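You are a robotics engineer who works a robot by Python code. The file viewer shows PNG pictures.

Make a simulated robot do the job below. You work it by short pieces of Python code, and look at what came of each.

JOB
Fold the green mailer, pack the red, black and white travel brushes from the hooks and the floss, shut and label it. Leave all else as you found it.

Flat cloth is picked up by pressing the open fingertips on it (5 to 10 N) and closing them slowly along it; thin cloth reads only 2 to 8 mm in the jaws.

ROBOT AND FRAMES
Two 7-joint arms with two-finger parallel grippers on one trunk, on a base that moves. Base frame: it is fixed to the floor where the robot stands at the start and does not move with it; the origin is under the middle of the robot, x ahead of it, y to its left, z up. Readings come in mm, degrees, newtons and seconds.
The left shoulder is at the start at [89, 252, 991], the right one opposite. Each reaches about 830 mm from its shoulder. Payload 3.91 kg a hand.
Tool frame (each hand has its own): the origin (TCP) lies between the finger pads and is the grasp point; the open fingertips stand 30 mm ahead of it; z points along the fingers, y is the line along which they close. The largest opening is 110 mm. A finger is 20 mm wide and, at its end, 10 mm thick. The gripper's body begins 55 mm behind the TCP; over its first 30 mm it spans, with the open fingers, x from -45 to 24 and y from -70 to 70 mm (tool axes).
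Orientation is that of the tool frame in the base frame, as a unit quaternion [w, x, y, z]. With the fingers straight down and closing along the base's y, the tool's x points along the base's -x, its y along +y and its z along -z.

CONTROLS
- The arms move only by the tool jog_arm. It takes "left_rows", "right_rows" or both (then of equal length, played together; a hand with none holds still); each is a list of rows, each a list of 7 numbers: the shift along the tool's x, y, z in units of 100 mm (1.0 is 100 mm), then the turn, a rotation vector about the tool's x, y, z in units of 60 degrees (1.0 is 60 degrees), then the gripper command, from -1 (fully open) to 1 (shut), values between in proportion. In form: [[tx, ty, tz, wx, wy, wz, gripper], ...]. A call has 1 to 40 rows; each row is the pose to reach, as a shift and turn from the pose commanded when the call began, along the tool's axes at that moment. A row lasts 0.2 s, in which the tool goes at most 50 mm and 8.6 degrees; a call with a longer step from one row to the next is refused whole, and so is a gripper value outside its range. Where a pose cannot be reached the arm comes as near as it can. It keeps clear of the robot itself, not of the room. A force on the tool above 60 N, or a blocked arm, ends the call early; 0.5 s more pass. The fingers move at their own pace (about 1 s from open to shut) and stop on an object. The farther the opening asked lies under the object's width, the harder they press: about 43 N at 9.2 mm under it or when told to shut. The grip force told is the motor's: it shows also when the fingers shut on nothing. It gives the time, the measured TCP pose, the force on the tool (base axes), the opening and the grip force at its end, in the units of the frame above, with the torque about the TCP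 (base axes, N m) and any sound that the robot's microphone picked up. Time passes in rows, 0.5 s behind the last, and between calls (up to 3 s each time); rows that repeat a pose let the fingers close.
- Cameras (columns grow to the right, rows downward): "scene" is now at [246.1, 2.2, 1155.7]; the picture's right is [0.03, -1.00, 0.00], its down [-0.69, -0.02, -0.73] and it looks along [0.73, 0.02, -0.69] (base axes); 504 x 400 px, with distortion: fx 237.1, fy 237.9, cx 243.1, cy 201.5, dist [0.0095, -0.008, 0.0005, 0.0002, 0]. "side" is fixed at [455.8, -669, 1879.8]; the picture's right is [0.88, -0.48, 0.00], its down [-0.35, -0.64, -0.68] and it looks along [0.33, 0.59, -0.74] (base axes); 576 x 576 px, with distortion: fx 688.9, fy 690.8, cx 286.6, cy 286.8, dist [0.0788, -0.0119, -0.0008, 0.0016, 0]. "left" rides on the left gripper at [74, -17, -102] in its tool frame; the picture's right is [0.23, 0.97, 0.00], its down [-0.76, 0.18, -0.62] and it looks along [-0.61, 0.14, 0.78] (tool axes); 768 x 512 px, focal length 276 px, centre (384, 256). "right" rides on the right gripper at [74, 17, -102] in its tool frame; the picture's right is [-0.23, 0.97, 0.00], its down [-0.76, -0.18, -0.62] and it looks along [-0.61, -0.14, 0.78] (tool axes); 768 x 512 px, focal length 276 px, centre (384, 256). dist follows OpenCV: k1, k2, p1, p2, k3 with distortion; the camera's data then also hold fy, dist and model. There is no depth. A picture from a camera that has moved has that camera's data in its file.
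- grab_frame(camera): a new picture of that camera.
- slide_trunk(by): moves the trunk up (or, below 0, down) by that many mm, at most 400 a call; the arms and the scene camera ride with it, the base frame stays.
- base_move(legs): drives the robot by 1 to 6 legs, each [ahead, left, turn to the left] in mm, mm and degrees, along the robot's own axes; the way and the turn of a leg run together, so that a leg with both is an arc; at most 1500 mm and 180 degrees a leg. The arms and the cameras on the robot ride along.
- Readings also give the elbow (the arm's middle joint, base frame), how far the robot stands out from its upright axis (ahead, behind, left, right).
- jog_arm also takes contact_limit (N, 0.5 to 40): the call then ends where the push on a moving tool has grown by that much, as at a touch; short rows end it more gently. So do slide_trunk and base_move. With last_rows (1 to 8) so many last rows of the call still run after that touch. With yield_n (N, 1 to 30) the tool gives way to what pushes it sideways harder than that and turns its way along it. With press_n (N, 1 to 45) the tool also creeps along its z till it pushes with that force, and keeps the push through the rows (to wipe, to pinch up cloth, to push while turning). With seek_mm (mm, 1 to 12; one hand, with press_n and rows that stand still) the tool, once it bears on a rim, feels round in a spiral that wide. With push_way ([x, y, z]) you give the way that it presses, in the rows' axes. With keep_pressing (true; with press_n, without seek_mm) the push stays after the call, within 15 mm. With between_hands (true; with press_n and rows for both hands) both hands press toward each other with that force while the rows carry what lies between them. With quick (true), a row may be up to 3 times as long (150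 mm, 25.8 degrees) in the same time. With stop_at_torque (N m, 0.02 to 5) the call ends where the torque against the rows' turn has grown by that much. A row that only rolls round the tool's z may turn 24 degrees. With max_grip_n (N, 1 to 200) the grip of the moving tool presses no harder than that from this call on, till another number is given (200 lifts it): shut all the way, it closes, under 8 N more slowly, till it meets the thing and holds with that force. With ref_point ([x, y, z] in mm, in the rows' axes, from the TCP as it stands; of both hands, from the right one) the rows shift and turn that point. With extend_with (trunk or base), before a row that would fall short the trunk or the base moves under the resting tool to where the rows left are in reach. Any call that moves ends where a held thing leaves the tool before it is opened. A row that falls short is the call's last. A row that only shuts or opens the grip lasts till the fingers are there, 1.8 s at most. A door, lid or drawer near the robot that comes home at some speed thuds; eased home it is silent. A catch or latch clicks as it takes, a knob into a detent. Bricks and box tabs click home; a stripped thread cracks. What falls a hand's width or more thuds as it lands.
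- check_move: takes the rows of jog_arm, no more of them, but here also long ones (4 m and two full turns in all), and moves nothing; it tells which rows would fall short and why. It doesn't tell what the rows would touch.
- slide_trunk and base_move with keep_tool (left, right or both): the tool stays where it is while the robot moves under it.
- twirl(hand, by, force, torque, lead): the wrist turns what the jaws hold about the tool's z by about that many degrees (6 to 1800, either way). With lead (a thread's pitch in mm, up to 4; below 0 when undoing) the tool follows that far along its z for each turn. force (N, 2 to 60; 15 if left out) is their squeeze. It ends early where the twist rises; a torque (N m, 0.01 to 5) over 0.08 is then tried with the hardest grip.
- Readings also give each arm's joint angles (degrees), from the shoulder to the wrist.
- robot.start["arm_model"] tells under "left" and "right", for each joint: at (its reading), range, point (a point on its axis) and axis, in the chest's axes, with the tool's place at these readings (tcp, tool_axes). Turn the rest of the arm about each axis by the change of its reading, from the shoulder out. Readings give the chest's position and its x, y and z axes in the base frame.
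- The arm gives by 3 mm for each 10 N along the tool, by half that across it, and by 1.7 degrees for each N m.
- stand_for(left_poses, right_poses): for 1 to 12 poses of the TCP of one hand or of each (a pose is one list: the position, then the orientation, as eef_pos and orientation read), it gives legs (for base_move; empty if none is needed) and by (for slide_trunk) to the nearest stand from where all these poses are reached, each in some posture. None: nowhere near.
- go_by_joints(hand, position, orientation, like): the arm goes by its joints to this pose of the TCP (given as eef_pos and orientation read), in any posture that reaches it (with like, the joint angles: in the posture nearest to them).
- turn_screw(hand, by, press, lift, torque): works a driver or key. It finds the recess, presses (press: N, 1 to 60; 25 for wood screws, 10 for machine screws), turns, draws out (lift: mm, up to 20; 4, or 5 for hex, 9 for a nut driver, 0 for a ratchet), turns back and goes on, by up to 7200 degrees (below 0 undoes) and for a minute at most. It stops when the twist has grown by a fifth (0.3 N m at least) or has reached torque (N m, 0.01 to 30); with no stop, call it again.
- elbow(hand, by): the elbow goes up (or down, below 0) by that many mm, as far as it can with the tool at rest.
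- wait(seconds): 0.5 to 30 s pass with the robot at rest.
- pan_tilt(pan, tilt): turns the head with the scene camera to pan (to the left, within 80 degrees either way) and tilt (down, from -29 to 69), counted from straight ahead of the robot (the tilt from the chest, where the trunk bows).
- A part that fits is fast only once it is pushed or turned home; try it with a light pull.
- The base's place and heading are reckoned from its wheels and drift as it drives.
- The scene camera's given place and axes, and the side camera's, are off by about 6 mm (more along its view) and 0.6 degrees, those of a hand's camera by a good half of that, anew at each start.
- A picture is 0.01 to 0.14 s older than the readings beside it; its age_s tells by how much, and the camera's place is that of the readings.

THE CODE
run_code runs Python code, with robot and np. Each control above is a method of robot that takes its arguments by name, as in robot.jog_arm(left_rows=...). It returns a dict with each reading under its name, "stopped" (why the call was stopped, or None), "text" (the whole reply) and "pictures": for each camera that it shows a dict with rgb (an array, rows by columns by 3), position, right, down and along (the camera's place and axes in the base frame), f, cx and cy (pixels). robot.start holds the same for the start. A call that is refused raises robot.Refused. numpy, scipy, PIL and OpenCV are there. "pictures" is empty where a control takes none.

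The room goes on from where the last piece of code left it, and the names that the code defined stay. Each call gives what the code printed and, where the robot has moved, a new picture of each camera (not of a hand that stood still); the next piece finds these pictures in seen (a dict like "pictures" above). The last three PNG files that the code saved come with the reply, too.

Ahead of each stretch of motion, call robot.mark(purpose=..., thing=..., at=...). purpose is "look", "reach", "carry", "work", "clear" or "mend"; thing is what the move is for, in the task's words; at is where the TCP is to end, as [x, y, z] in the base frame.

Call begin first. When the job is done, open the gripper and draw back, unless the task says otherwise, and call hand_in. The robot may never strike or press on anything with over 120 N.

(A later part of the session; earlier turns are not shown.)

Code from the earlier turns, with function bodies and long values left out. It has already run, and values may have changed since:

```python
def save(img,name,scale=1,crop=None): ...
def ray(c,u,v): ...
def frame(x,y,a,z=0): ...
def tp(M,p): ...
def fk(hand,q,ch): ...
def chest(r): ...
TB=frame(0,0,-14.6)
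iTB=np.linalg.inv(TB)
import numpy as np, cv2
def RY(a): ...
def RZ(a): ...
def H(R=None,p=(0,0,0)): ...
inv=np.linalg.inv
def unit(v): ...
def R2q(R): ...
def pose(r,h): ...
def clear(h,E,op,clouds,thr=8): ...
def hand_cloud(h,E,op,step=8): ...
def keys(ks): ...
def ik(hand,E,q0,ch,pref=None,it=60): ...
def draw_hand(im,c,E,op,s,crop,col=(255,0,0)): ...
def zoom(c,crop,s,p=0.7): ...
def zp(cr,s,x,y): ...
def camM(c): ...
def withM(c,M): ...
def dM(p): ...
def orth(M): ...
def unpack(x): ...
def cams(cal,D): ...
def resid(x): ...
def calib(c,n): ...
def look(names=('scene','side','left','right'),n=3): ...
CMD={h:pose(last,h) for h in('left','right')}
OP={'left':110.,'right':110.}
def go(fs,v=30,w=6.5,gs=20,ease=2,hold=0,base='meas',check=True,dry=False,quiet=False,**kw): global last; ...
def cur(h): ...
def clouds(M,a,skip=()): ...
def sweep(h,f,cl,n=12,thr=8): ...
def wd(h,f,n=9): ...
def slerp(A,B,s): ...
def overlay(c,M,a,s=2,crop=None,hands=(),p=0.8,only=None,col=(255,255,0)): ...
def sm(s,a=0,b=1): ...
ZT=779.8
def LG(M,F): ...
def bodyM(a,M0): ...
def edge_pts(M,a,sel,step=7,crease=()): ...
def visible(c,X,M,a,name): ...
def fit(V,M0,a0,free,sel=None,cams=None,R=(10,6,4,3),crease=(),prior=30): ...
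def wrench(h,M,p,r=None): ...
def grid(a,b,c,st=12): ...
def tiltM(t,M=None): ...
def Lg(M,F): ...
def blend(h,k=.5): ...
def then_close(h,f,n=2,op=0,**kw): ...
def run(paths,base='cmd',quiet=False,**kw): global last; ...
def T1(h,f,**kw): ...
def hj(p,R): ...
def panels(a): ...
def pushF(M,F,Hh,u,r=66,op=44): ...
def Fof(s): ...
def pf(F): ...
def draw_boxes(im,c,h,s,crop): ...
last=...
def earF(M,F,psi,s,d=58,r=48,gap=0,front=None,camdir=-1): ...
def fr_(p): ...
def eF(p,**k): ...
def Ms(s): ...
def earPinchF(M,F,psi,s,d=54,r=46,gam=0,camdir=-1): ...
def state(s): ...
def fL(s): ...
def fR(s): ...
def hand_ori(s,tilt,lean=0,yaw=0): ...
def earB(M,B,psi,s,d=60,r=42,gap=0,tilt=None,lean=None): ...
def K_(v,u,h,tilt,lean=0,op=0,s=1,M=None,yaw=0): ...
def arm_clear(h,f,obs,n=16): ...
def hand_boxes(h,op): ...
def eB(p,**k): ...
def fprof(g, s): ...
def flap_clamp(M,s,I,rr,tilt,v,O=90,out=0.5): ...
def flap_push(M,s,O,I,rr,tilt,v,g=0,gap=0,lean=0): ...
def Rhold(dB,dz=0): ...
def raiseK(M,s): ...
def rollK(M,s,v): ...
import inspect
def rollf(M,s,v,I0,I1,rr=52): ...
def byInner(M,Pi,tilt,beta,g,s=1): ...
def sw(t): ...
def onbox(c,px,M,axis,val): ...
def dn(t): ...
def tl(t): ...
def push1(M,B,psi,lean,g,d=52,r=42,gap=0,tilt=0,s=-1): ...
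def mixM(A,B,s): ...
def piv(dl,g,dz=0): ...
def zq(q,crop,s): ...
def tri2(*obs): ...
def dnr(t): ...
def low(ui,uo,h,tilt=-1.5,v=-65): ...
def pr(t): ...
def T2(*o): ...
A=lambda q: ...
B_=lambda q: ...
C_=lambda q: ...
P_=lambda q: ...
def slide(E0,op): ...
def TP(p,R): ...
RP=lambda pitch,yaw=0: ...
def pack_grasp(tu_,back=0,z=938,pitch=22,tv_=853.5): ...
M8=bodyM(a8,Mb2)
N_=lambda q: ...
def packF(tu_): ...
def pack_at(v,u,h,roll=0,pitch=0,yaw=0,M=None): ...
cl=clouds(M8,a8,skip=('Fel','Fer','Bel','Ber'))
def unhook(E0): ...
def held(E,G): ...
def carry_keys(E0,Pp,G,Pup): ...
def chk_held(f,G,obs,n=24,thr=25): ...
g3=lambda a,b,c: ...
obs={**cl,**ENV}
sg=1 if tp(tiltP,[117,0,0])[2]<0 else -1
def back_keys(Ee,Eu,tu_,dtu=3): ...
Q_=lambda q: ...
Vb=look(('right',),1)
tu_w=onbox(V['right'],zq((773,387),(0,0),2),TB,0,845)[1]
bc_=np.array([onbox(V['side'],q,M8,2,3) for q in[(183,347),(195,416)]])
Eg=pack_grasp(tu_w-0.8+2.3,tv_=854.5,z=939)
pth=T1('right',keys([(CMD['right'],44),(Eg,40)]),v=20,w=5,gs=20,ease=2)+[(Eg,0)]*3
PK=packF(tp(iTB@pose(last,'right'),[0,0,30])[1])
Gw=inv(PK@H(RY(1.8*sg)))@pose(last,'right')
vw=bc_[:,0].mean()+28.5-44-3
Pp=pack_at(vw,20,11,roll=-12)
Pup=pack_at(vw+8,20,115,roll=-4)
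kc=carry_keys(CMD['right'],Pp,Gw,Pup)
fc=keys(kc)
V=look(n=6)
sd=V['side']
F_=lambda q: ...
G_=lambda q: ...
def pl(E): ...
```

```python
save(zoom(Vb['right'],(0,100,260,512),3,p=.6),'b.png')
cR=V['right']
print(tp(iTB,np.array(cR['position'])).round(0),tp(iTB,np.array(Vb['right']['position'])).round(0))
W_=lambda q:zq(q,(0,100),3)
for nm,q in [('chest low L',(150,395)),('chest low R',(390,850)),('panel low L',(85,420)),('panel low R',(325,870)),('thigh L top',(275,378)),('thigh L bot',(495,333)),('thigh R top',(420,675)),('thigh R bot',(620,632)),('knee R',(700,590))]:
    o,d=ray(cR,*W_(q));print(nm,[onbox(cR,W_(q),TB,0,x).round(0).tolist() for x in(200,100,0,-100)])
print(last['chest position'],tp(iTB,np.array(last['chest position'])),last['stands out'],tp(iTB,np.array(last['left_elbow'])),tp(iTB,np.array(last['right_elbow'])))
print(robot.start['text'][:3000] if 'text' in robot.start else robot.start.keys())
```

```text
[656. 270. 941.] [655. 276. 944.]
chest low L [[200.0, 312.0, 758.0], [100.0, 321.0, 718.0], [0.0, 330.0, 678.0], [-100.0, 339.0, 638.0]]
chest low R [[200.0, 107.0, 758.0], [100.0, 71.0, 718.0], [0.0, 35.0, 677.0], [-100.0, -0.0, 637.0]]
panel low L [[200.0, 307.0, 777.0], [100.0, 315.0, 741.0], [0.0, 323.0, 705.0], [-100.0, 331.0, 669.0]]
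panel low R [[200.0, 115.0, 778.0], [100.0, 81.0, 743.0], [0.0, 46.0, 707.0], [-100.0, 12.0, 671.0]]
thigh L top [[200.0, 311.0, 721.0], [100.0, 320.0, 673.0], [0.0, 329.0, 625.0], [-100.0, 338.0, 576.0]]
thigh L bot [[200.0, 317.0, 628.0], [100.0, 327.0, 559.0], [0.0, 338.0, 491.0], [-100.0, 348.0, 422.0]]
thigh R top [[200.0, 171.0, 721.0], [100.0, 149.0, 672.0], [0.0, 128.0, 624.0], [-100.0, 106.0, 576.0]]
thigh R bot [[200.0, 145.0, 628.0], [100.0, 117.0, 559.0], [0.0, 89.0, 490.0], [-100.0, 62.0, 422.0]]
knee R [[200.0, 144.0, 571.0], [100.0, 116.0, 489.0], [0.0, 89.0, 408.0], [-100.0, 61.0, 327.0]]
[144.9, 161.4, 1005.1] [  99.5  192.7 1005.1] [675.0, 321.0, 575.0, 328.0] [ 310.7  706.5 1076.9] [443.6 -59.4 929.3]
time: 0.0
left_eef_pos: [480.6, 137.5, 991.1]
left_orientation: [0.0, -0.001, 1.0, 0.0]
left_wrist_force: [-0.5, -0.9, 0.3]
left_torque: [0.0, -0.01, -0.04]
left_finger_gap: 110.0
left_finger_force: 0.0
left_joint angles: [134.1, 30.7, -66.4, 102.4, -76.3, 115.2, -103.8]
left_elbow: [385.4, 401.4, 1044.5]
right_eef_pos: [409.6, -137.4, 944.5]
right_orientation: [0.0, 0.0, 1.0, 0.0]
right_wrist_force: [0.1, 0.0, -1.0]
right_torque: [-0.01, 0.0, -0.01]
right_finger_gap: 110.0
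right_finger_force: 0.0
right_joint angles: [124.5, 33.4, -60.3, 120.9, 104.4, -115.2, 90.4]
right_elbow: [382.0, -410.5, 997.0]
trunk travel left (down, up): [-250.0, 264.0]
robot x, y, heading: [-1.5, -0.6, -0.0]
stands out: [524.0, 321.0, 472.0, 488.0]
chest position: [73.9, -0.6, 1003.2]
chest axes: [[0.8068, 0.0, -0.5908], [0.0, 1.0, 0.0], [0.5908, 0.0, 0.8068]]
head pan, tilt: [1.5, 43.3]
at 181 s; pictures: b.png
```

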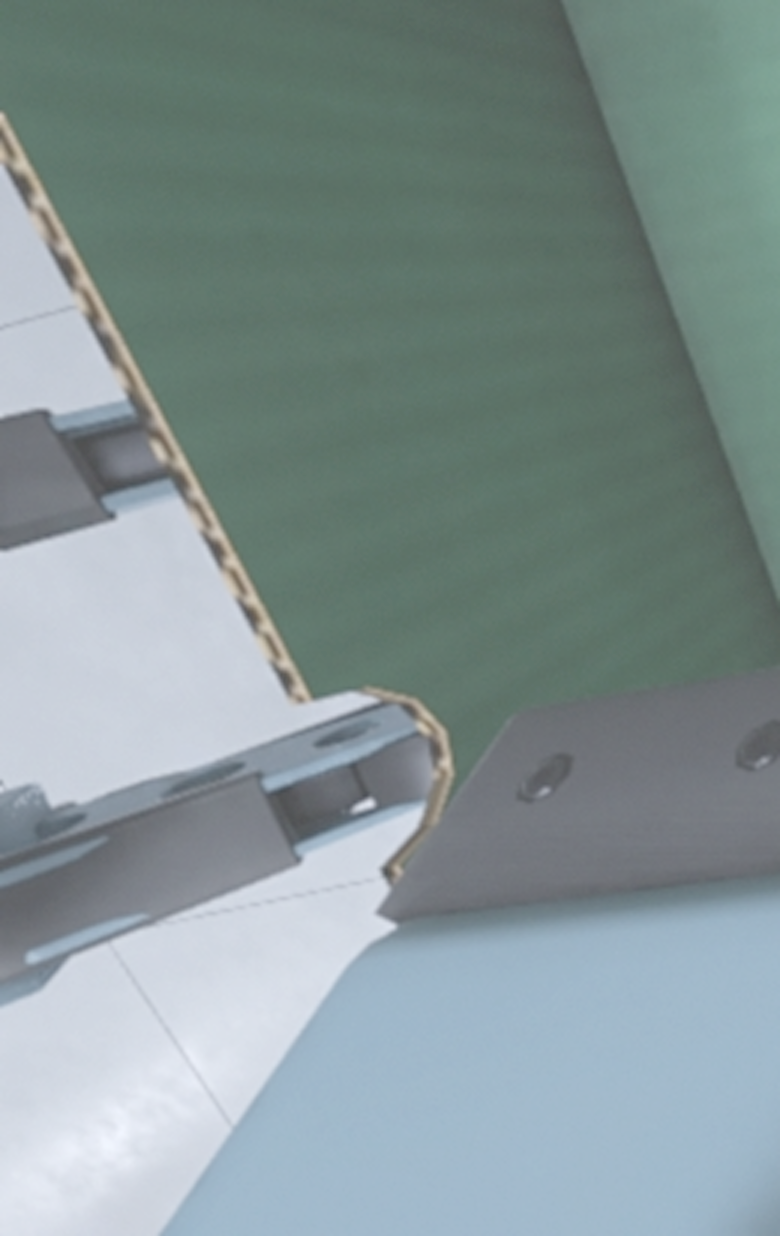

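```python
Ee=CMD['right'].copy();Eu=Pup@Gw
ERt=TP([440,10,1010],hand_ori(-1,0,45));ELt=TP([450,360,1010],hand_ori(1,0,45))
kR=[(Ee,33),(Eu,36),(TB@H((iTB@mixM(Eu,ERt,.4))[:3,:3],[560,170,985]),44),(ERt,50)]
kL=[(CMD['left'],OP['left']),(ELt,80)]
fR_,fL_=keys(kR),keys(kL)
sweep('right',fR_,obs,n=20,thr=12);print(wd('right',fR_),wd('left',fL_),arm_clear('right',fR_,obs))
from scipy.spatial import cKDTree
def hh(fR,fL,n=15):
    out=[]
    for s in np.linspace(0,1,n):
        a,b=fR(s),fL(s);out.append(round(cKDTree(hand_cloud('right',a[0],max(a[1],0))).query(hand_cloud('left',b[0],max(b[1],0)))[0].min()))
    return out
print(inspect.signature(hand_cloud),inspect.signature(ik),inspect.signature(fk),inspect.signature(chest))
try: print(hh(fR_,fL_))
except Exception as e: print(e)
go({'left':fL_,'right':fR_},v=42,w=7.5,dry=True);
```

```text
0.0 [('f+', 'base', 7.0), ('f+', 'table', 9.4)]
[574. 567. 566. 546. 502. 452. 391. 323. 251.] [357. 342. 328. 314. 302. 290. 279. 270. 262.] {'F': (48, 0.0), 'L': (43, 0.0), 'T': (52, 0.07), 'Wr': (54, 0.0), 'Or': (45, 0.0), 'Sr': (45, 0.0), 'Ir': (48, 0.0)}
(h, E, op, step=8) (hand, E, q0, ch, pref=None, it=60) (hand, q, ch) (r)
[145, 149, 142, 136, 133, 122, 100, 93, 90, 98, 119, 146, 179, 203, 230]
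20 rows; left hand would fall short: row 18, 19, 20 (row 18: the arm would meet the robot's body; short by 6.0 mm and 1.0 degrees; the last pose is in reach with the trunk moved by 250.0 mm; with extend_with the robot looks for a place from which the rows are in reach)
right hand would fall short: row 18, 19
at 181 s; pictures: scene, side
```

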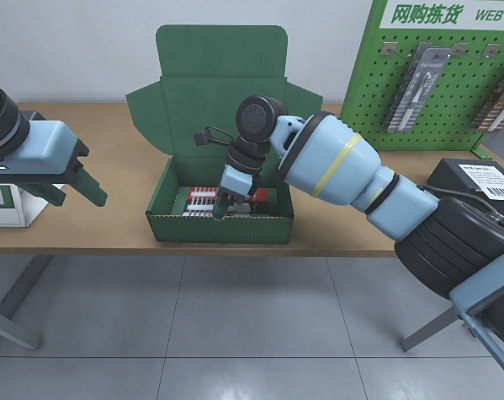

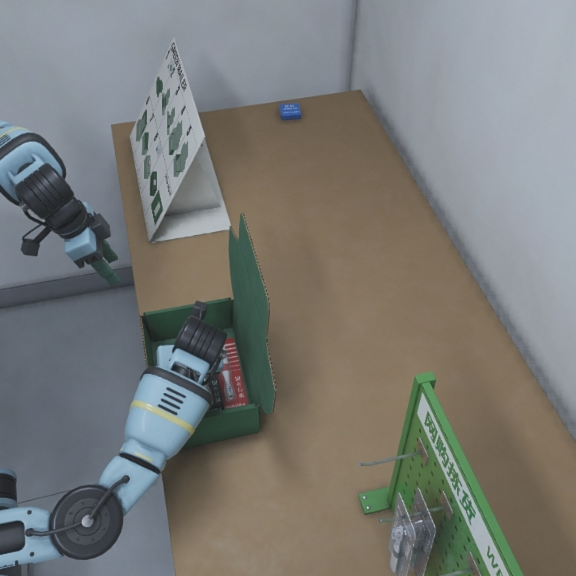

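```python
ERt=TP([520,30,970],hand_ori(-1,0,25));ELt=TP([545,400,1000],hand_ori(1,0,30))
kR=[(Ee,33),(Eu,36),(TB@H((iTB@mixM(Eu,ERt,.45))[:3,:3],[575,150,975]),44),(ERt,50)]
kL=[(CMD['left'],OP['left']),(ELt,80)]
fR_,fL_=keys(kR),keys(kL)
sweep('right',fR_,obs,n=20,thr=12);print(wd('right',fR_),wd('left',fL_),arm_clear('right',fR_,obs),hh(fR_,fL_))
go({'left':fL_,'right':fR_},v=42,w=7.5,dry=True);
print(chest(last).round(2));q,e1,e2,pts=ik('left',ELt,last['left_joint angles'],chest(last));print(q,e1,e2,[tp(iTB,p).round(0).tolist() for p in pts])
print(robot.start['arm_model']['left']['range'])
```

```text
0.0 [('f+', 'base', 7.0), ('f+', 'table', 9.4)]
[574. 567. 566. 559. 534. 501. 463. 419. 368.] [357. 359. 361. 363. 366. 368. 371. 374. 377.] {'F': (48, 0.0), 'L': (43, 0.0), 'T': (52, 0.07), 'Wr': (54, 0.0), 'Or': (45, 0.0), 'Sr': (45, 0.0), 'Ir': (48, 0.0)} [145, 145, 136, 130, 123, 112, 104, 108, 113, 129, 152, 178, 208, 228, 250]
19 rows; every row is in reach
[[   0.8    0.2    0.6  144.9]
 [  -0.2    1.    -0.1  161.4]
 [  -0.6    0.     0.8 1005.1]
 [   0.     0.     0.     1. ]]
[ 150.3   49.   -81.1  118.9  -91.1   95.9 -110.4] 0.0001518814752918624 3.426364450813921e-05 [[116.0, 375.0, 993.0], [116.0, 445.0, 993.0], [176.0, 520.0, 1020.0], [334.0, 676.0, 1096.0], [383.0, 595.0, 1136.0], [435.0, 400.0, 1191.0], [462.0, 400.0, 1143.0]]
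[[-66.0, 170.0], [-23.0, 147.0], [-147.0, 147.0], [2.0, 144.0], [-164.0, 164.0], [-115.0, 115.0], [-172.0, 172.0]]
at 181 s; pictures: scene, side
```

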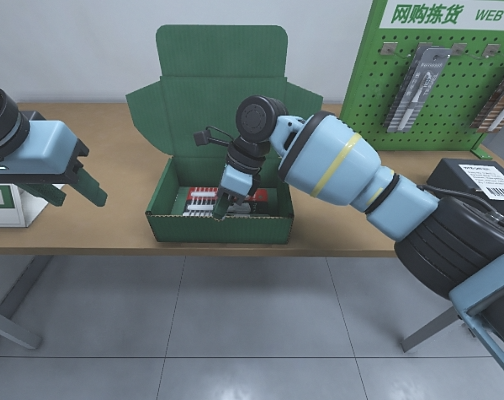

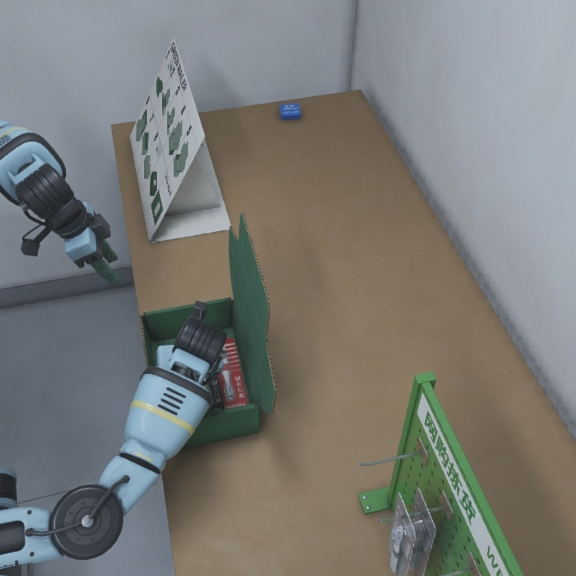

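```python
robot.mark(purpose='clear',thing='white travel brush',at=ERt[:3,3].tolist())
r=run({'right':[(Ee,33),(Ee,33)]},quiet=True)
r=go({'left':fL_,'right':fR_},v=42,w=7.5,gs=20,ease=2,max_grip_n=200)
Vpre=look(n=4)
robot.mark(purpose='reach',thing='floss',at=tp(TB,[1028,1073,815]).tolist())
r=robot.slide_trunk(by=200);last=r;print(r['text'])
for h in('left','right'): CMD[h]=pose(last,h)
V=look(n=4)
```

```text
right 2 rows; off target (tool) [-1.2  2.4  0.1] [-0.6 -0.1  0.4] q [113.   4. -65.  63.  89. -91. 150.]
left 19 rows; off target (tool) [-0.6  0.3  0.4] [ 0.2 -0.2 -0. ] q [ 154.   50.  -86.  119.  -90.   93. -110.]
right 19 rows; off target (tool) [-0.9  0.5  1.3] [ 0.2 -0.3  0.4] q [ 144.   42.  -77.  121.   90. -100.   79.]
   time: 186.5
   left_eef_pos: [614.5, 253.6, 1025.9]
   left_orientation: [0.258, 0.123, 0.958, -0.035]
   left_wrist_force: [-0.7, -0.1, -0.3]
   left_torque: [0.0, 0.0, -0.01]
   left_finger_gap: 79.0
   left_finger_force: 0.0
   right_eef_pos: [500.0, -98.7, 996.4]
   right_orientation: [0.217, 0.128, 0.967, -0.029]
   right_wrist_force: [0.0, 0.1, -0.1]
   right_torque: [0.01, 0.01, -0.01]
   right_finger_gap: 50.4
   right_finger_force: 0.1
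time: 189.5
left_eef_pos: [615.1, 254.1, 1225.0]
left_orientation: [0.256, 0.123, 0.958, -0.035]
left_wrist_force: [0.2, -0.2, -0.1]
left_torque: [0.01, -0.01, -0.04]
left_finger_gap: 79.0
left_finger_force: 0.0
left_joint angles: [121.2, 44.0, -67.2, 110.9, -99.9, 103.0, -116.9]
left_elbow: [484.6, 552.3, 1249.8]
right_eef_pos: [499.8, -99.4, 1194.6]
right_orientation: [0.216, 0.128, 0.968, -0.028]
right_wrist_force: [-0.4, 0.7, -0.1]
right_torque: [0.01, 0.03, -0.04]
right_finger_gap: 50.4
right_finger_force: 0.0
right_joint angles: [111.7, 34.9, -59.0, 113.0, 77.4, -112.3, 70.5]
right_elbow: [291.9, -312.2, 1211.5]
trunk travel left (down, up): [-451.0, 63.0]
robot x, y, heading: [74.2, 179.7, -14.7]
stands out: [527.0, 280.0, 537.0, 497.0]
chest position: [103.5, 171.6, 1200.1]
chest axes: [[0.9055, -0.2373, -0.3518], [0.2534, 0.9674, -0.0001], [0.3403, -0.0891, 0.9361]]
head pan, tilt: [1.5, 43.3]
at 189 s; pictures: scene, right, left, side
```

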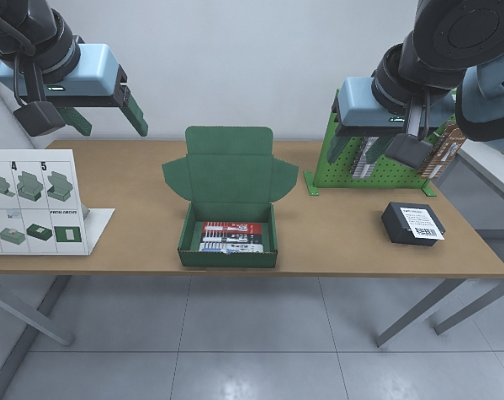

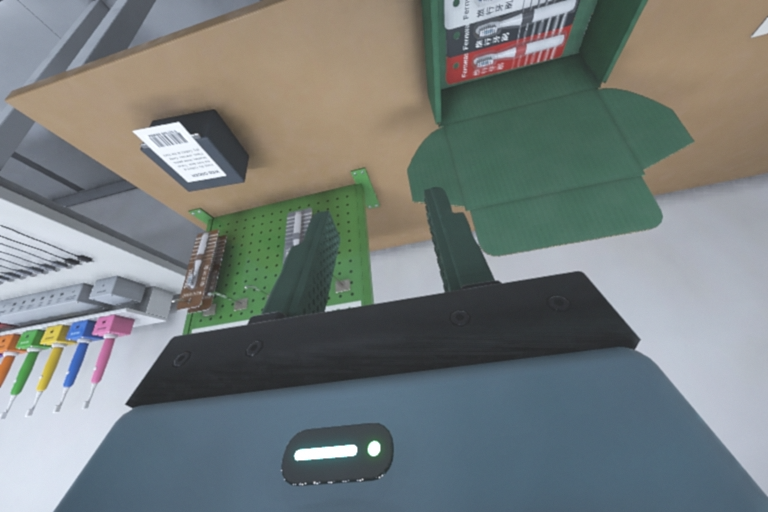

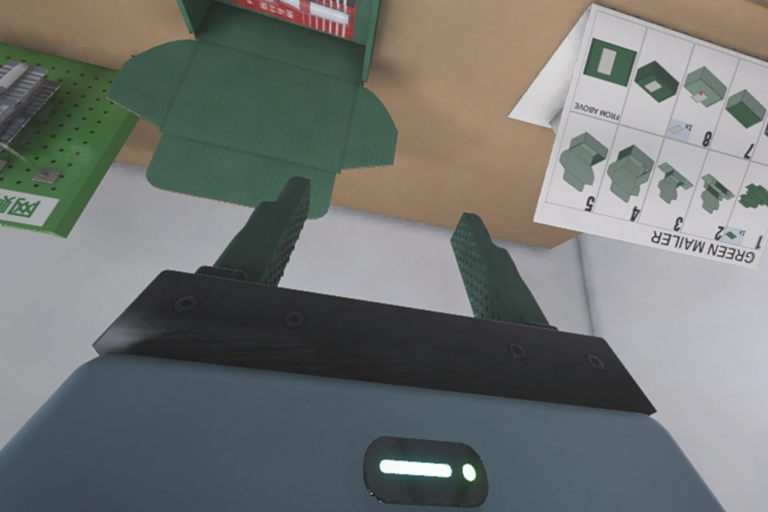

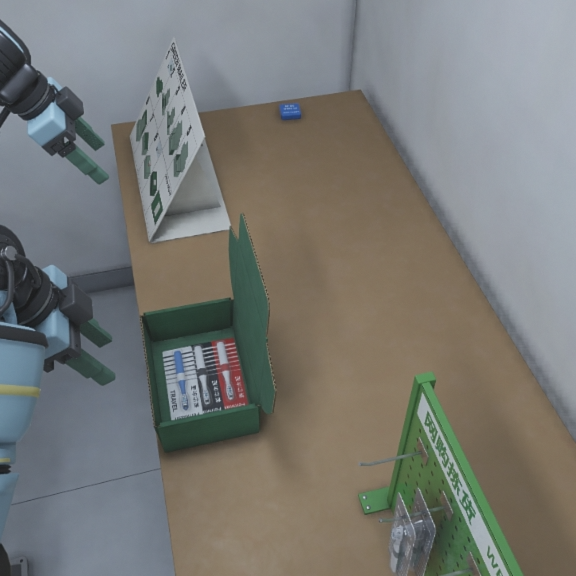

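```python
bx,by_,bh=last['robot x, y, heading'];B0=frame(bx,by_,bh);B0[2,3]=0
print(frame(0,0,0),tp(iTB,B0[:3,3]))
CH0=inv(B0)@chest(last);EL_rel=inv(B0)@CMD['left'];ER_rel=inv(B0)@CMD['right']
def standB(t_v,t_u,hd): return TB@H(RZ(hd),[t_v,t_u,0])
def seg(a,b,n): return np.array(a)+(np.array(b)-np.array(a))*np.linspace(0,1,n)[:,None]
card=np.array([tp(TB,[p[0],u,p[1]]) for u in np.arange(650,1080,10) for p in np.r_[seg([586,780],[738,1046],30),seg([738,1046],[780,780],26)]])
wallL=g3(np.arange(0,1280,20),[1272],np.arange(700,1500,20));wallB=g3([1275],np.arange(600,1280,20),np.arange(700,1500,20))
OB={'card':card,'wallL':wallL,'wallB':wallB,'lid':np.vstack([cl[k] for k in('L','T','Wl','Wr')])}
def arm_balls(pts):
    W_,El,Sh=pts[5],pts[3],pts[1];d=unit(El-W_)
    return [(W_,55)]+[(W_+d*t,r_) for t,r_ in((60,50),(90,62),(130,62),(170,55),(230,50),(308,65))]+[(El+(Sh-El)*t,62) for t in(.2,.4,.6,.8)]+[(Sh,80)]
def simarm(h,f,q,ch,n=14,ob=OB,vb=False):
    best={}
    for s in np.linspace(0,1,n):
        q,e1,e2,pts=ik(h,f(s)[0],q,ch,it=15)
        for k,X in ob.items():
            m=min(np.linalg.norm(X-c,axis=1).min()-r_ for c,r_ in arm_balls(pts))
            if m<best.get(k,(1e9,))[0]: best[k]=(round(m),round(float(s),2))
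    return best,np.round(q).tolist(),round(e1,1),tp(iTB,pts[3]).round(0).tolist()
def floss_keys(E0,ln,yw=-5,tl=0,c=(1028,1073)):
    R=hand_ori(1,tl,ln,yw)
    return [(E0,80),(TP([c[0]-20,c[1]-60,1060],hand_ori(1,0,ln+8,yw-5)),82),(TP([c[0]-8,c[1],880],R),82),(TP([c[0],c[1],784],R),82)]
for st in[(350,740,-20),(390,740,-20),(420,760,-20),(400,700,-10),(400,780,-30),(440,720,-15)]:
    Bn=standB(*st)
    for ln in(0,12):
        f=keys(floss_keys(Bn@EL_rel,ln));print(st,ln,simarm('left',f,last['left_joint angles'],Bn@CH0))
    print('   R',simarm('right',lambda s:(Bn@ER_rel,0),last['right_joint angles'],Bn@CH0,n=1)[0],tp(iTB@Bn@ER_rel,[0,0,30]).round(0))
```

```text
[[ 1. -0.  0.  0.]
 [ 0.  1.  0.  0.]
 [ 0.  0.  1.  0.]
 [ 0.  0.  0.  1.]] [ 26.5 192.6   0. ]
(350, 740, -20) 0 ({'card': (45, 1.0), 'wallL': (19, 0.62), 'wallB': (192, 1.0), 'lid': (486, 0.0)}, [93.0, 58.0, -97.0, 58.0, -86.0, 66.0, -165.0], np.float64(0.0), [754.0, 1143.0, 1127.0])
(350, 740, -20) 12 ({'card': (63, 1.0), 'wallL': (-11, 0.62), 'wallB': (238, 1.0), 'lid': (486, 0.0)}, [90.0, 66.0, -95.0, 73.0, -97.0, 54.0, -154.0], np.float64(0.0), [724.0, 1182.0, 1132.0])
   R {'card': (328, 0.0), 'wallL': (706, 0.0), 'wallB': (566, 0.0), 'lid': (204, 0.0)} [ 760.  418. 1167.]
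(390, 740, -20) 0 ({'card': (62, 1.0), 'wallL': (-6, 0.62), 'wallB': (192, 1.0), 'lid': (491, 0.0)}, [95.0, 65.0, -102.0, 73.0, -89.0, 63.0, -157.0], np.float64(0.0), [772.0, 1176.0, 1142.0])
(390, 740, -20) 12 ({'card': (82, 1.0), 'wallL': (-30, 0.62), 'wallB': (238, 1.0), 'lid': (491, 0.0)}, [91.0, 72.0, -99.0, 85.0, -102.0, 52.0, -146.0], np.float64(0.0), [742.0, 1206.0, 1144.0])
   R {'card': (323, 0.0), 'wallL': (706, 0.0), 'wallB': (527, 0.0), 'lid': (183, 0.0)} [ 800.  418. 1167.]
(420, 760, -20) 0 ({'card': (74, 1.0), 'wallL': (-34, 0.69), 'wallB': (192, 1.0), 'lid': (513, 0.0)}, [96.0, 68.0, -104.0, 83.0, -92.0, 62.0, -149.0], np.float64(0.0), [791.0, 1209.0, 1148.0])
(420, 760, -20) 12 ({'card': (86, 1.0), 'wallL': (-53, 0.62), 'wallB': (238, 1.0), 'lid': (513, 0.0)}, [92.0, 74.0, -101.0, 94.0, -107.0, 52.0, -138.0], np.float64(0.0), [763.0, 1235.0, 1149.0])
   R {'card': (312, 0.0), 'wallL': (686, 0.0), 'wallB': (493, 0.0), 'lid': (172, 0.0)} [ 830.  438. 1167.]
(400, 700, -10) 0 ({'card': (37, 1.0), 'wallL': (25, 0.62), 'wallB': (192, 1.0), 'lid': (518, 0.0)}, [93.0, 51.0, -95.0, 60.0, -90.0, 68.0, -166.0], np.float64(0.0), [750.0, 1139.0, 1120.0])
(400, 700, -10) 12 ({'card': (53, 1.0), 'wallL': (-2, 0.62), 'wallB': (238, 1.0), 'lid': (518, 0.0)}, [89.0, 60.0, -92.0, 75.0, -101.0, 56.0, -156.0], np.float64(0.0), [717.0, 1176.0, 1121.0])
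   R {'card': (313, 0.0), 'wallL': (746, 0.0), 'wallB': (469, 0.0), 'lid': (124, 0.0)} [ 860.  454. 1167.]
(400, 780, -30) 0 ({'card': (80, 1.0), 'wallL': (-38, 0.69), 'wallB': (192, 1.0), 'lid': (461, 0.0)}, [103.0, 79.0, -115.0, 87.0, -90.0, 58.0, -147.0], np.float64(0.0), [805.0, 1208.0, 1168.0])
(400, 780, -30) 12 ({'card': (90, 1.0), 'wallL': (-52, 0.62), 'wallB': (238, 1.0), 'lid': (461, 0.0)}, [99.0, 85.0, -112.0, 97.0, -106.0, 48.0, -135.0], np.float64(0.0), [778.0, 1232.0, 1171.0])
   R {'card': (335, 0.0), 'wallL': (655, 0.0), 'wallB': (574, 0.0), 'lid': (216, 0.0)} [ 748.  392. 1167.]
(440, 720, -15) 0 ({'card': (68, 1.0), 'wallL': (-16, 0.62), 'wallB': (192, 1.0), 'lid': (509, 0.0)}, [95.0, 66.0, -102.0, 81.0, -92.0, 63.0, -153.0], np.float64(0.0), [779.0, 1191.0, 1144.0])
(440, 720, -15) 12 ({'card': (80, 1.0), 'wallL': (-35, 0.69), 'wallB': (238, 1.0), 'lid': (509, 0.0)}, [90.0, 72.0, -98.0, 92.0, -106.0, 53.0, -144.0], np.float64(0.0), [748.0, 1217.0, 1144.0])
   R {'card': (314, 0.0), 'wallL': (729, 0.0), 'wallB': (454, 0.0), 'lid': (126, 0.0)} [ 876.  435. 1167.]
at 189 s; pictures: none, as the robot has not moved
```

```python
def floss_keys(E0,ln,yw=-5,tl=0,c=(1028,1073)):
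    R=hand_ori(1,tl,ln,yw)
    return [(E0,80),(TP([c[0]-15,c[1]-190,1030],hand_ori(1,0,ln+10,yw-5)),82),(TP([c[0]-8,c[1]-20,865],R),82),(TP([c[0],c[1],784],R),82)]
for st in[(400,640,-20),(430,620,-20),(430,650,-25),(410,670,-25),(440,600,-25),(440,580,-15)]:
    Bn=standB(*st)
    for ln,tl in((6,0),(12,0),(10,-10)):
        f=keys(floss_keys(Bn@EL_rel,ln,tl=tl));o=simarm('left',f,last['left_joint angles'],Bn@CH0);print(st,ln,tl,o[0]['card'],o[0]['wallL'],o[1:])
    print('   R',simarm('right',lambda s:(Bn@ER_rel,0),last['right_joint angles'],Bn@CH0,n=1)[0]['lid'],clear('right',Bn@ER_rel,50,OB,150)[:2])
```

```text
(400, 640, -20) 6 0 (48, 1.0) (64, 0.77) ([89.0, 75.0, -97.0, 72.0, -88.0, 56.0, -168.0], np.float64(0.0), [736.0, 1120.0, 1148.0])
(400, 640, -20) 12 0 (48, 1.0) (54, 0.77) ([89.0, 79.0, -99.0, 78.0, -91.0, 48.0, -164.0], np.float64(0.0), [721.0, 1132.0, 1154.0])
(400, 640, -20) 10 -10 (43, 1.0) (64, 0.77) ([89.0, 76.0, -98.0, 81.0, -106.0, 55.0, -151.0], np.float64(0.0), [732.0, 1124.0, 1149.0])
   R (177, 0.0) [('f+', 'lid', 82.0), ('f-', 'lid', 68.3)]
(430, 620, -20) 6 0 (59, 1.0) (67, 0.77) ([91.0, 81.0, -102.0, 78.0, -88.0, 53.0, -168.0], np.float64(0.0), [743.0, 1119.0, 1160.0])
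(430, 620, -20) 12 0 (55, 1.0) (59, 0.77) ([91.0, 84.0, -103.0, 83.0, -91.0, 45.0, -165.0], np.float64(0.0), [727.0, 1129.0, 1165.0])
(430, 620, -20) 10 -10 (51, 1.0) (67, 0.77) ([90.0, 82.0, -101.0, 86.0, -107.0, 53.0, -150.0], np.float64(0.0), [739.0, 1122.0, 1160.0])
   R (165, 0.0) [('f+', 'lid', 103.8), ('f-', 'lid', 87.7)]
(430, 650, -25) 6 0 (70, 1.0) (46, 0.77) ([95.0, 88.0, -108.0, 85.0, -90.0, 51.0, -162.0], np.float64(0.0), [756.0, 1141.0, 1172.0])
(430, 650, -25) 12 0 (73, 1.0) (38, 0.77) ([94.0, 91.0, -109.0, 89.0, -95.0, 43.0, -158.0], np.float64(0.0), [741.0, 1150.0, 1177.0])
(430, 650, -25) 10 -10 (70, 1.0) (46, 0.77) ([92.0, 88.0, -105.0, 93.0, -110.0, 52.0, -143.0], np.float64(0.0), [755.0, 1142.0, 1172.0])
   R (179, 0.0) [('f+', 'lid', 82.8), ('f-', 'lid', 67.3)]
(410, 670, -25) 6 0 (68, 1.0) (38, 0.77) ([93.0, 84.0, -104.0, 82.0, -90.0, 52.0, -161.0], np.float64(0.0), [753.0, 1149.0, 1166.0])
(410, 670, -25) 12 0 (73, 1.0) (29, 0.77) ([92.0, 87.0, -105.0, 87.0, -95.0, 45.0, -156.0], np.float64(0.0), [739.0, 1159.0, 1170.0])
(410, 670, -25) 10 -10 (67, 1.0) (39, 0.77) ([90.0, 84.0, -102.0, 90.0, -109.0, 54.0, -143.0], np.float64(0.0), [753.0, 1149.0, 1164.0])
   R (189, 0.0) [('f+', 'lid', 70.7), ('f-', 'lid', 60.1)]
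(440, 600, -25) 6 0 (68, 1.0) (85, 0.77) ([98.0, 91.0, -113.0, 80.0, -84.0, 49.0, -172.0], np.float64(0.0), [751.0, 1100.0, 1176.0])
(440, 600, -25) 12 0 (60, 1.0) (78, 0.69) ([98.0, 94.0, -114.0, 85.0, -88.0, 42.0, -169.0], np.float64(0.0), [734.0, 1109.0, 1180.0])
(440, 600, -25) 10 -10 (61, 1.0) (83, 0.69) ([94.0, 92.0, -110.0, 89.0, -106.0, 48.0, -152.0], np.float64(0.0), [745.0, 1103.0, 1178.0])
   R (174, 0.0) [('f+', 'lid', 90.4), ('f-', 'lid', 72.9)]
(440, 580, -15) 6 0 (37, 1.0) (95, 0.69) ([88.0, 76.0, -96.0, 70.0, -86.0, 56.0, -172.0], np.float64(0.0), [732.0, 1088.0, 1147.0])
(440, 580, -15) 12 0 (36, 1.0) (87, 0.69) ([88.0, 79.0, -98.0, 76.0, -88.0, 48.0, -172.0], np.float64(0.0), [716.0, 1099.0, 1154.0])
(440, 580, -15) 10 -10 (36, 1.0) (93, 0.69) ([89.0, 77.0, -99.0, 80.0, -105.0, 53.0, -158.0], np.float64(0.0), [725.0, 1093.0, 1151.0])
   R (138, 0.0) [('f+', 'lid', 133.4), ('f-', 'lid', 119.6)]
at 189 s; pictures: none, as the robot has not moved
```

```python
Vs0=V
robot.mark(purpose='reach',thing='floss',at=tp(TB,[1028,1073,815]).tolist())
r=robot.base_move(legs=[[170,270,-25]]);last=r
bx,by_,bh=last['robot x, y, heading'];B1=frame(bx,by_,bh);print(r['stopped'],tp(iTB,B1[:3,3]),bh+14.6,tp(inv(B0),B1[:3,3]))
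for h in('left','right'): CMD[h]=B1@inv(B0)@CMD[h]
print((inv(CMD['left'])@pose(last,'left')).round(2))
d=tp(inv(B1),standB(420,630,-25)[:3,3]);print(d)
```

```text
None [243.9 409.    0. ] -23.9 [217.  216.8   0. ]
[[ 1.  -0.  -0.   0.6]
 [ 0.   1.  -0.  -0.4]
 [ 0.   0.   1.   0.3]
 [ 0.   0.   0.   1. ]]
[ 71.5 273.4   0. ]
at 193 s; pictures: scene, right, left, side
```

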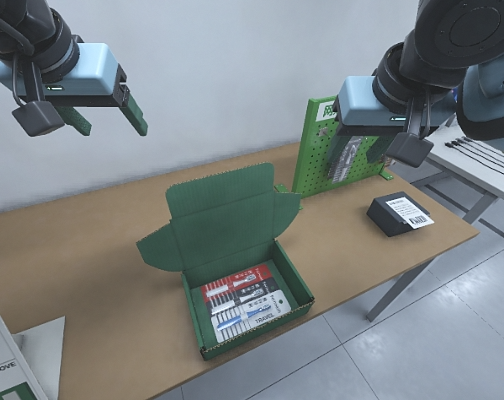

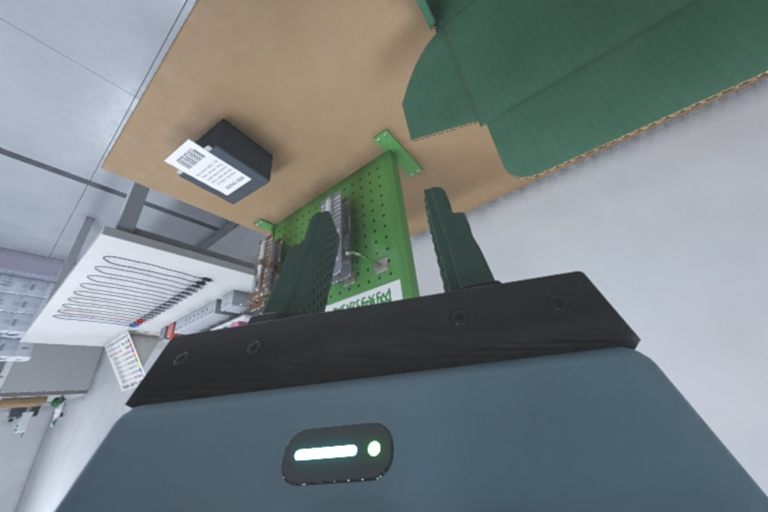

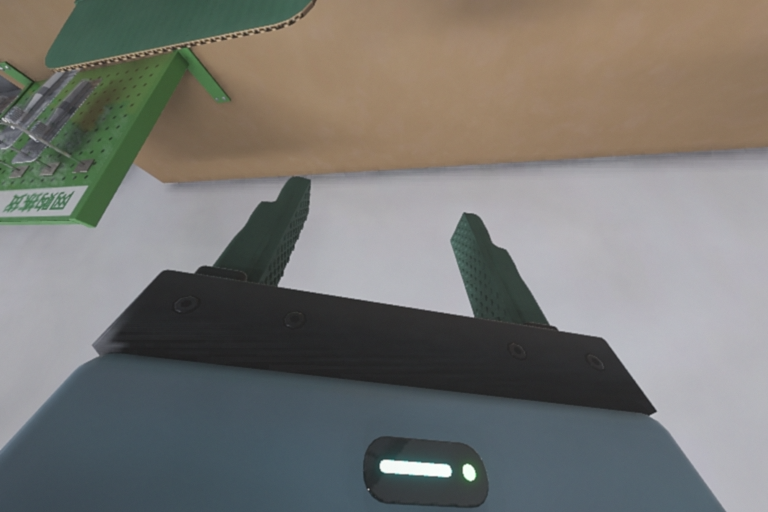

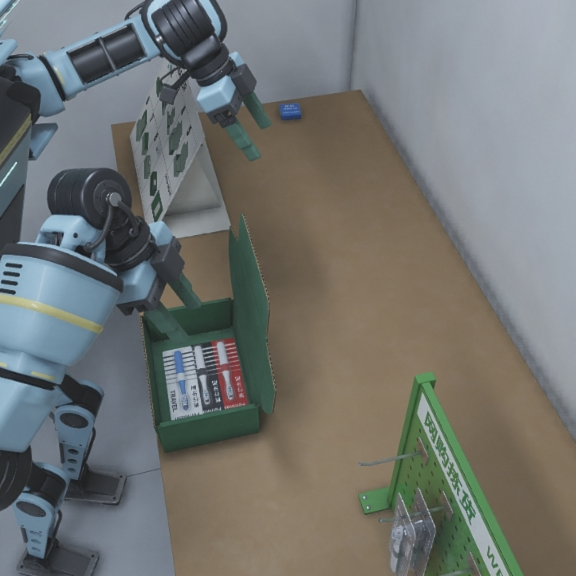

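```python
sd=look(('side',),2)['side']
for nm,q,zs in[('L knee',(103,395),(400,500,600,700)),('R knee',(68,478),(400,500,600,700)),('L toe',(126,478),(20,)),('R toe',(99,553),(20,)),('chest',(25,200),(900,1000,1100))]:
    print(nm,[tp(inv(B1)@TB,onbox(sd,q,TB,2,z)).round(0).tolist() for z in zs])
save(zoom(sd,(0,300,200,576),4,p=.7),'a.png')
```

```text
L knee [[98.0, 177.0, 400.0], [140.0, 117.0, 500.0], [182.0, 57.0, 600.0], [224.0, -3.0, 700.0]]
R knee [[98.0, -51.0, 400.0], [140.0, -95.0, 500.0], [182.0, -140.0, 600.0], [224.0, -185.0, 700.0]]
L toe [[103.0, 145.0, 20.0]]
R toe [[104.0, -71.0, 20.0]]
chest [[-27.0, 323.0, 900.0], [49.0, 217.0, 1000.0], [125.0, 112.0, 1100.0]]
at 193 s; pictures: a.png
```

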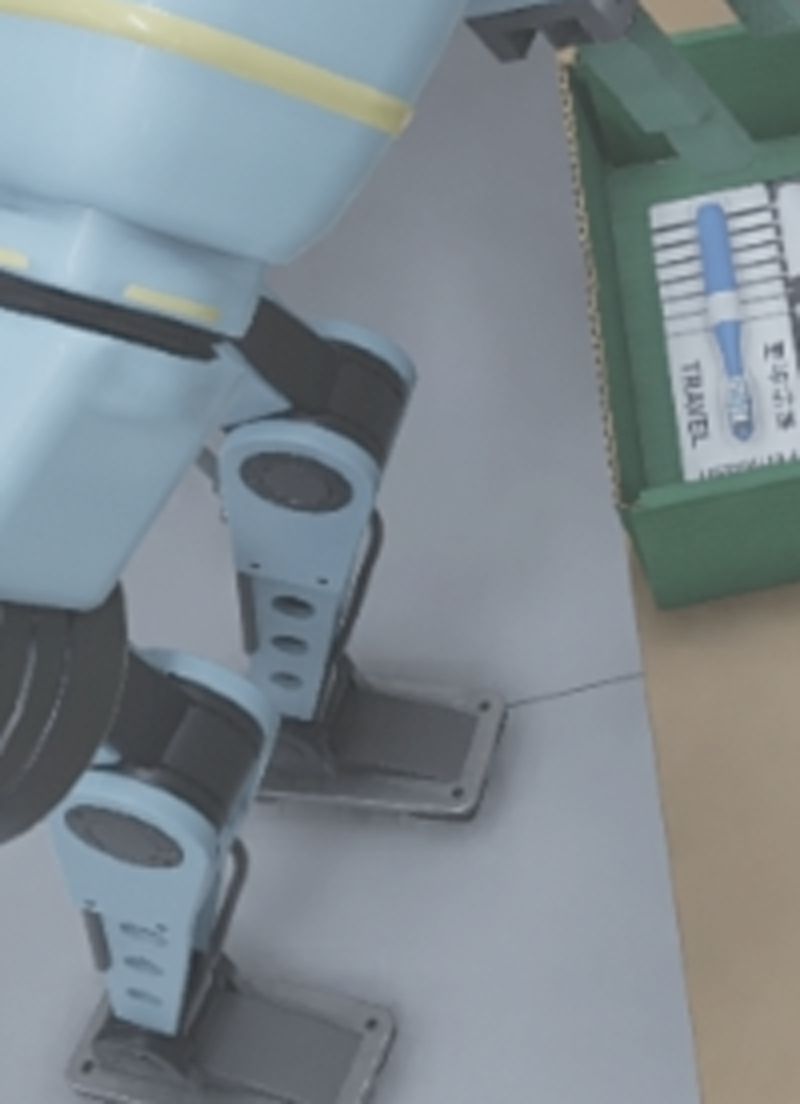

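```python
r=robot.base_move(legs=[[74,278,0]]);last=r
bx,by_,bh=last['robot x, y, heading'];B2=frame(bx,by_,bh);print(r['stopped'],tp(iTB,B2[:3,3]),bh+14.6,r.get('heard'))
for h in('left','right'): CMD[h]=B2@inv(B1)@CMD[h]
V=look(n=4)
f=keys(floss_keys(CMD['left'],10));print(simarm('left',f,last['left_joint angles'],chest(last)))
print(tp(iTB,np.array(last['left_elbow'])),tp(iTB@CMD['left'],[0,0,30]))
save(V['scene']['rgb'],'a.png',3);save(V['left']['rgb'],'b.png',2)
```

```text
None [424.2 633.6   0. ] -23.699999999999996 None
({'card': (62, 1.0), 'wallL': (59, 0.77), 'wallB': (230, 1.0), 'lid': (394, 0.0)}, [93.0, 87.0, -106.0, 83.0, -89.0, 46.0, -165.0], np.float64(0.0), [737.0, 1128.0, 1170.0])
[ 884.5  932.2 1250. ] [ 983.7  616.3 1199. ]
at 196 s; pictures: scene, right, left, side, a.png, b.png
```

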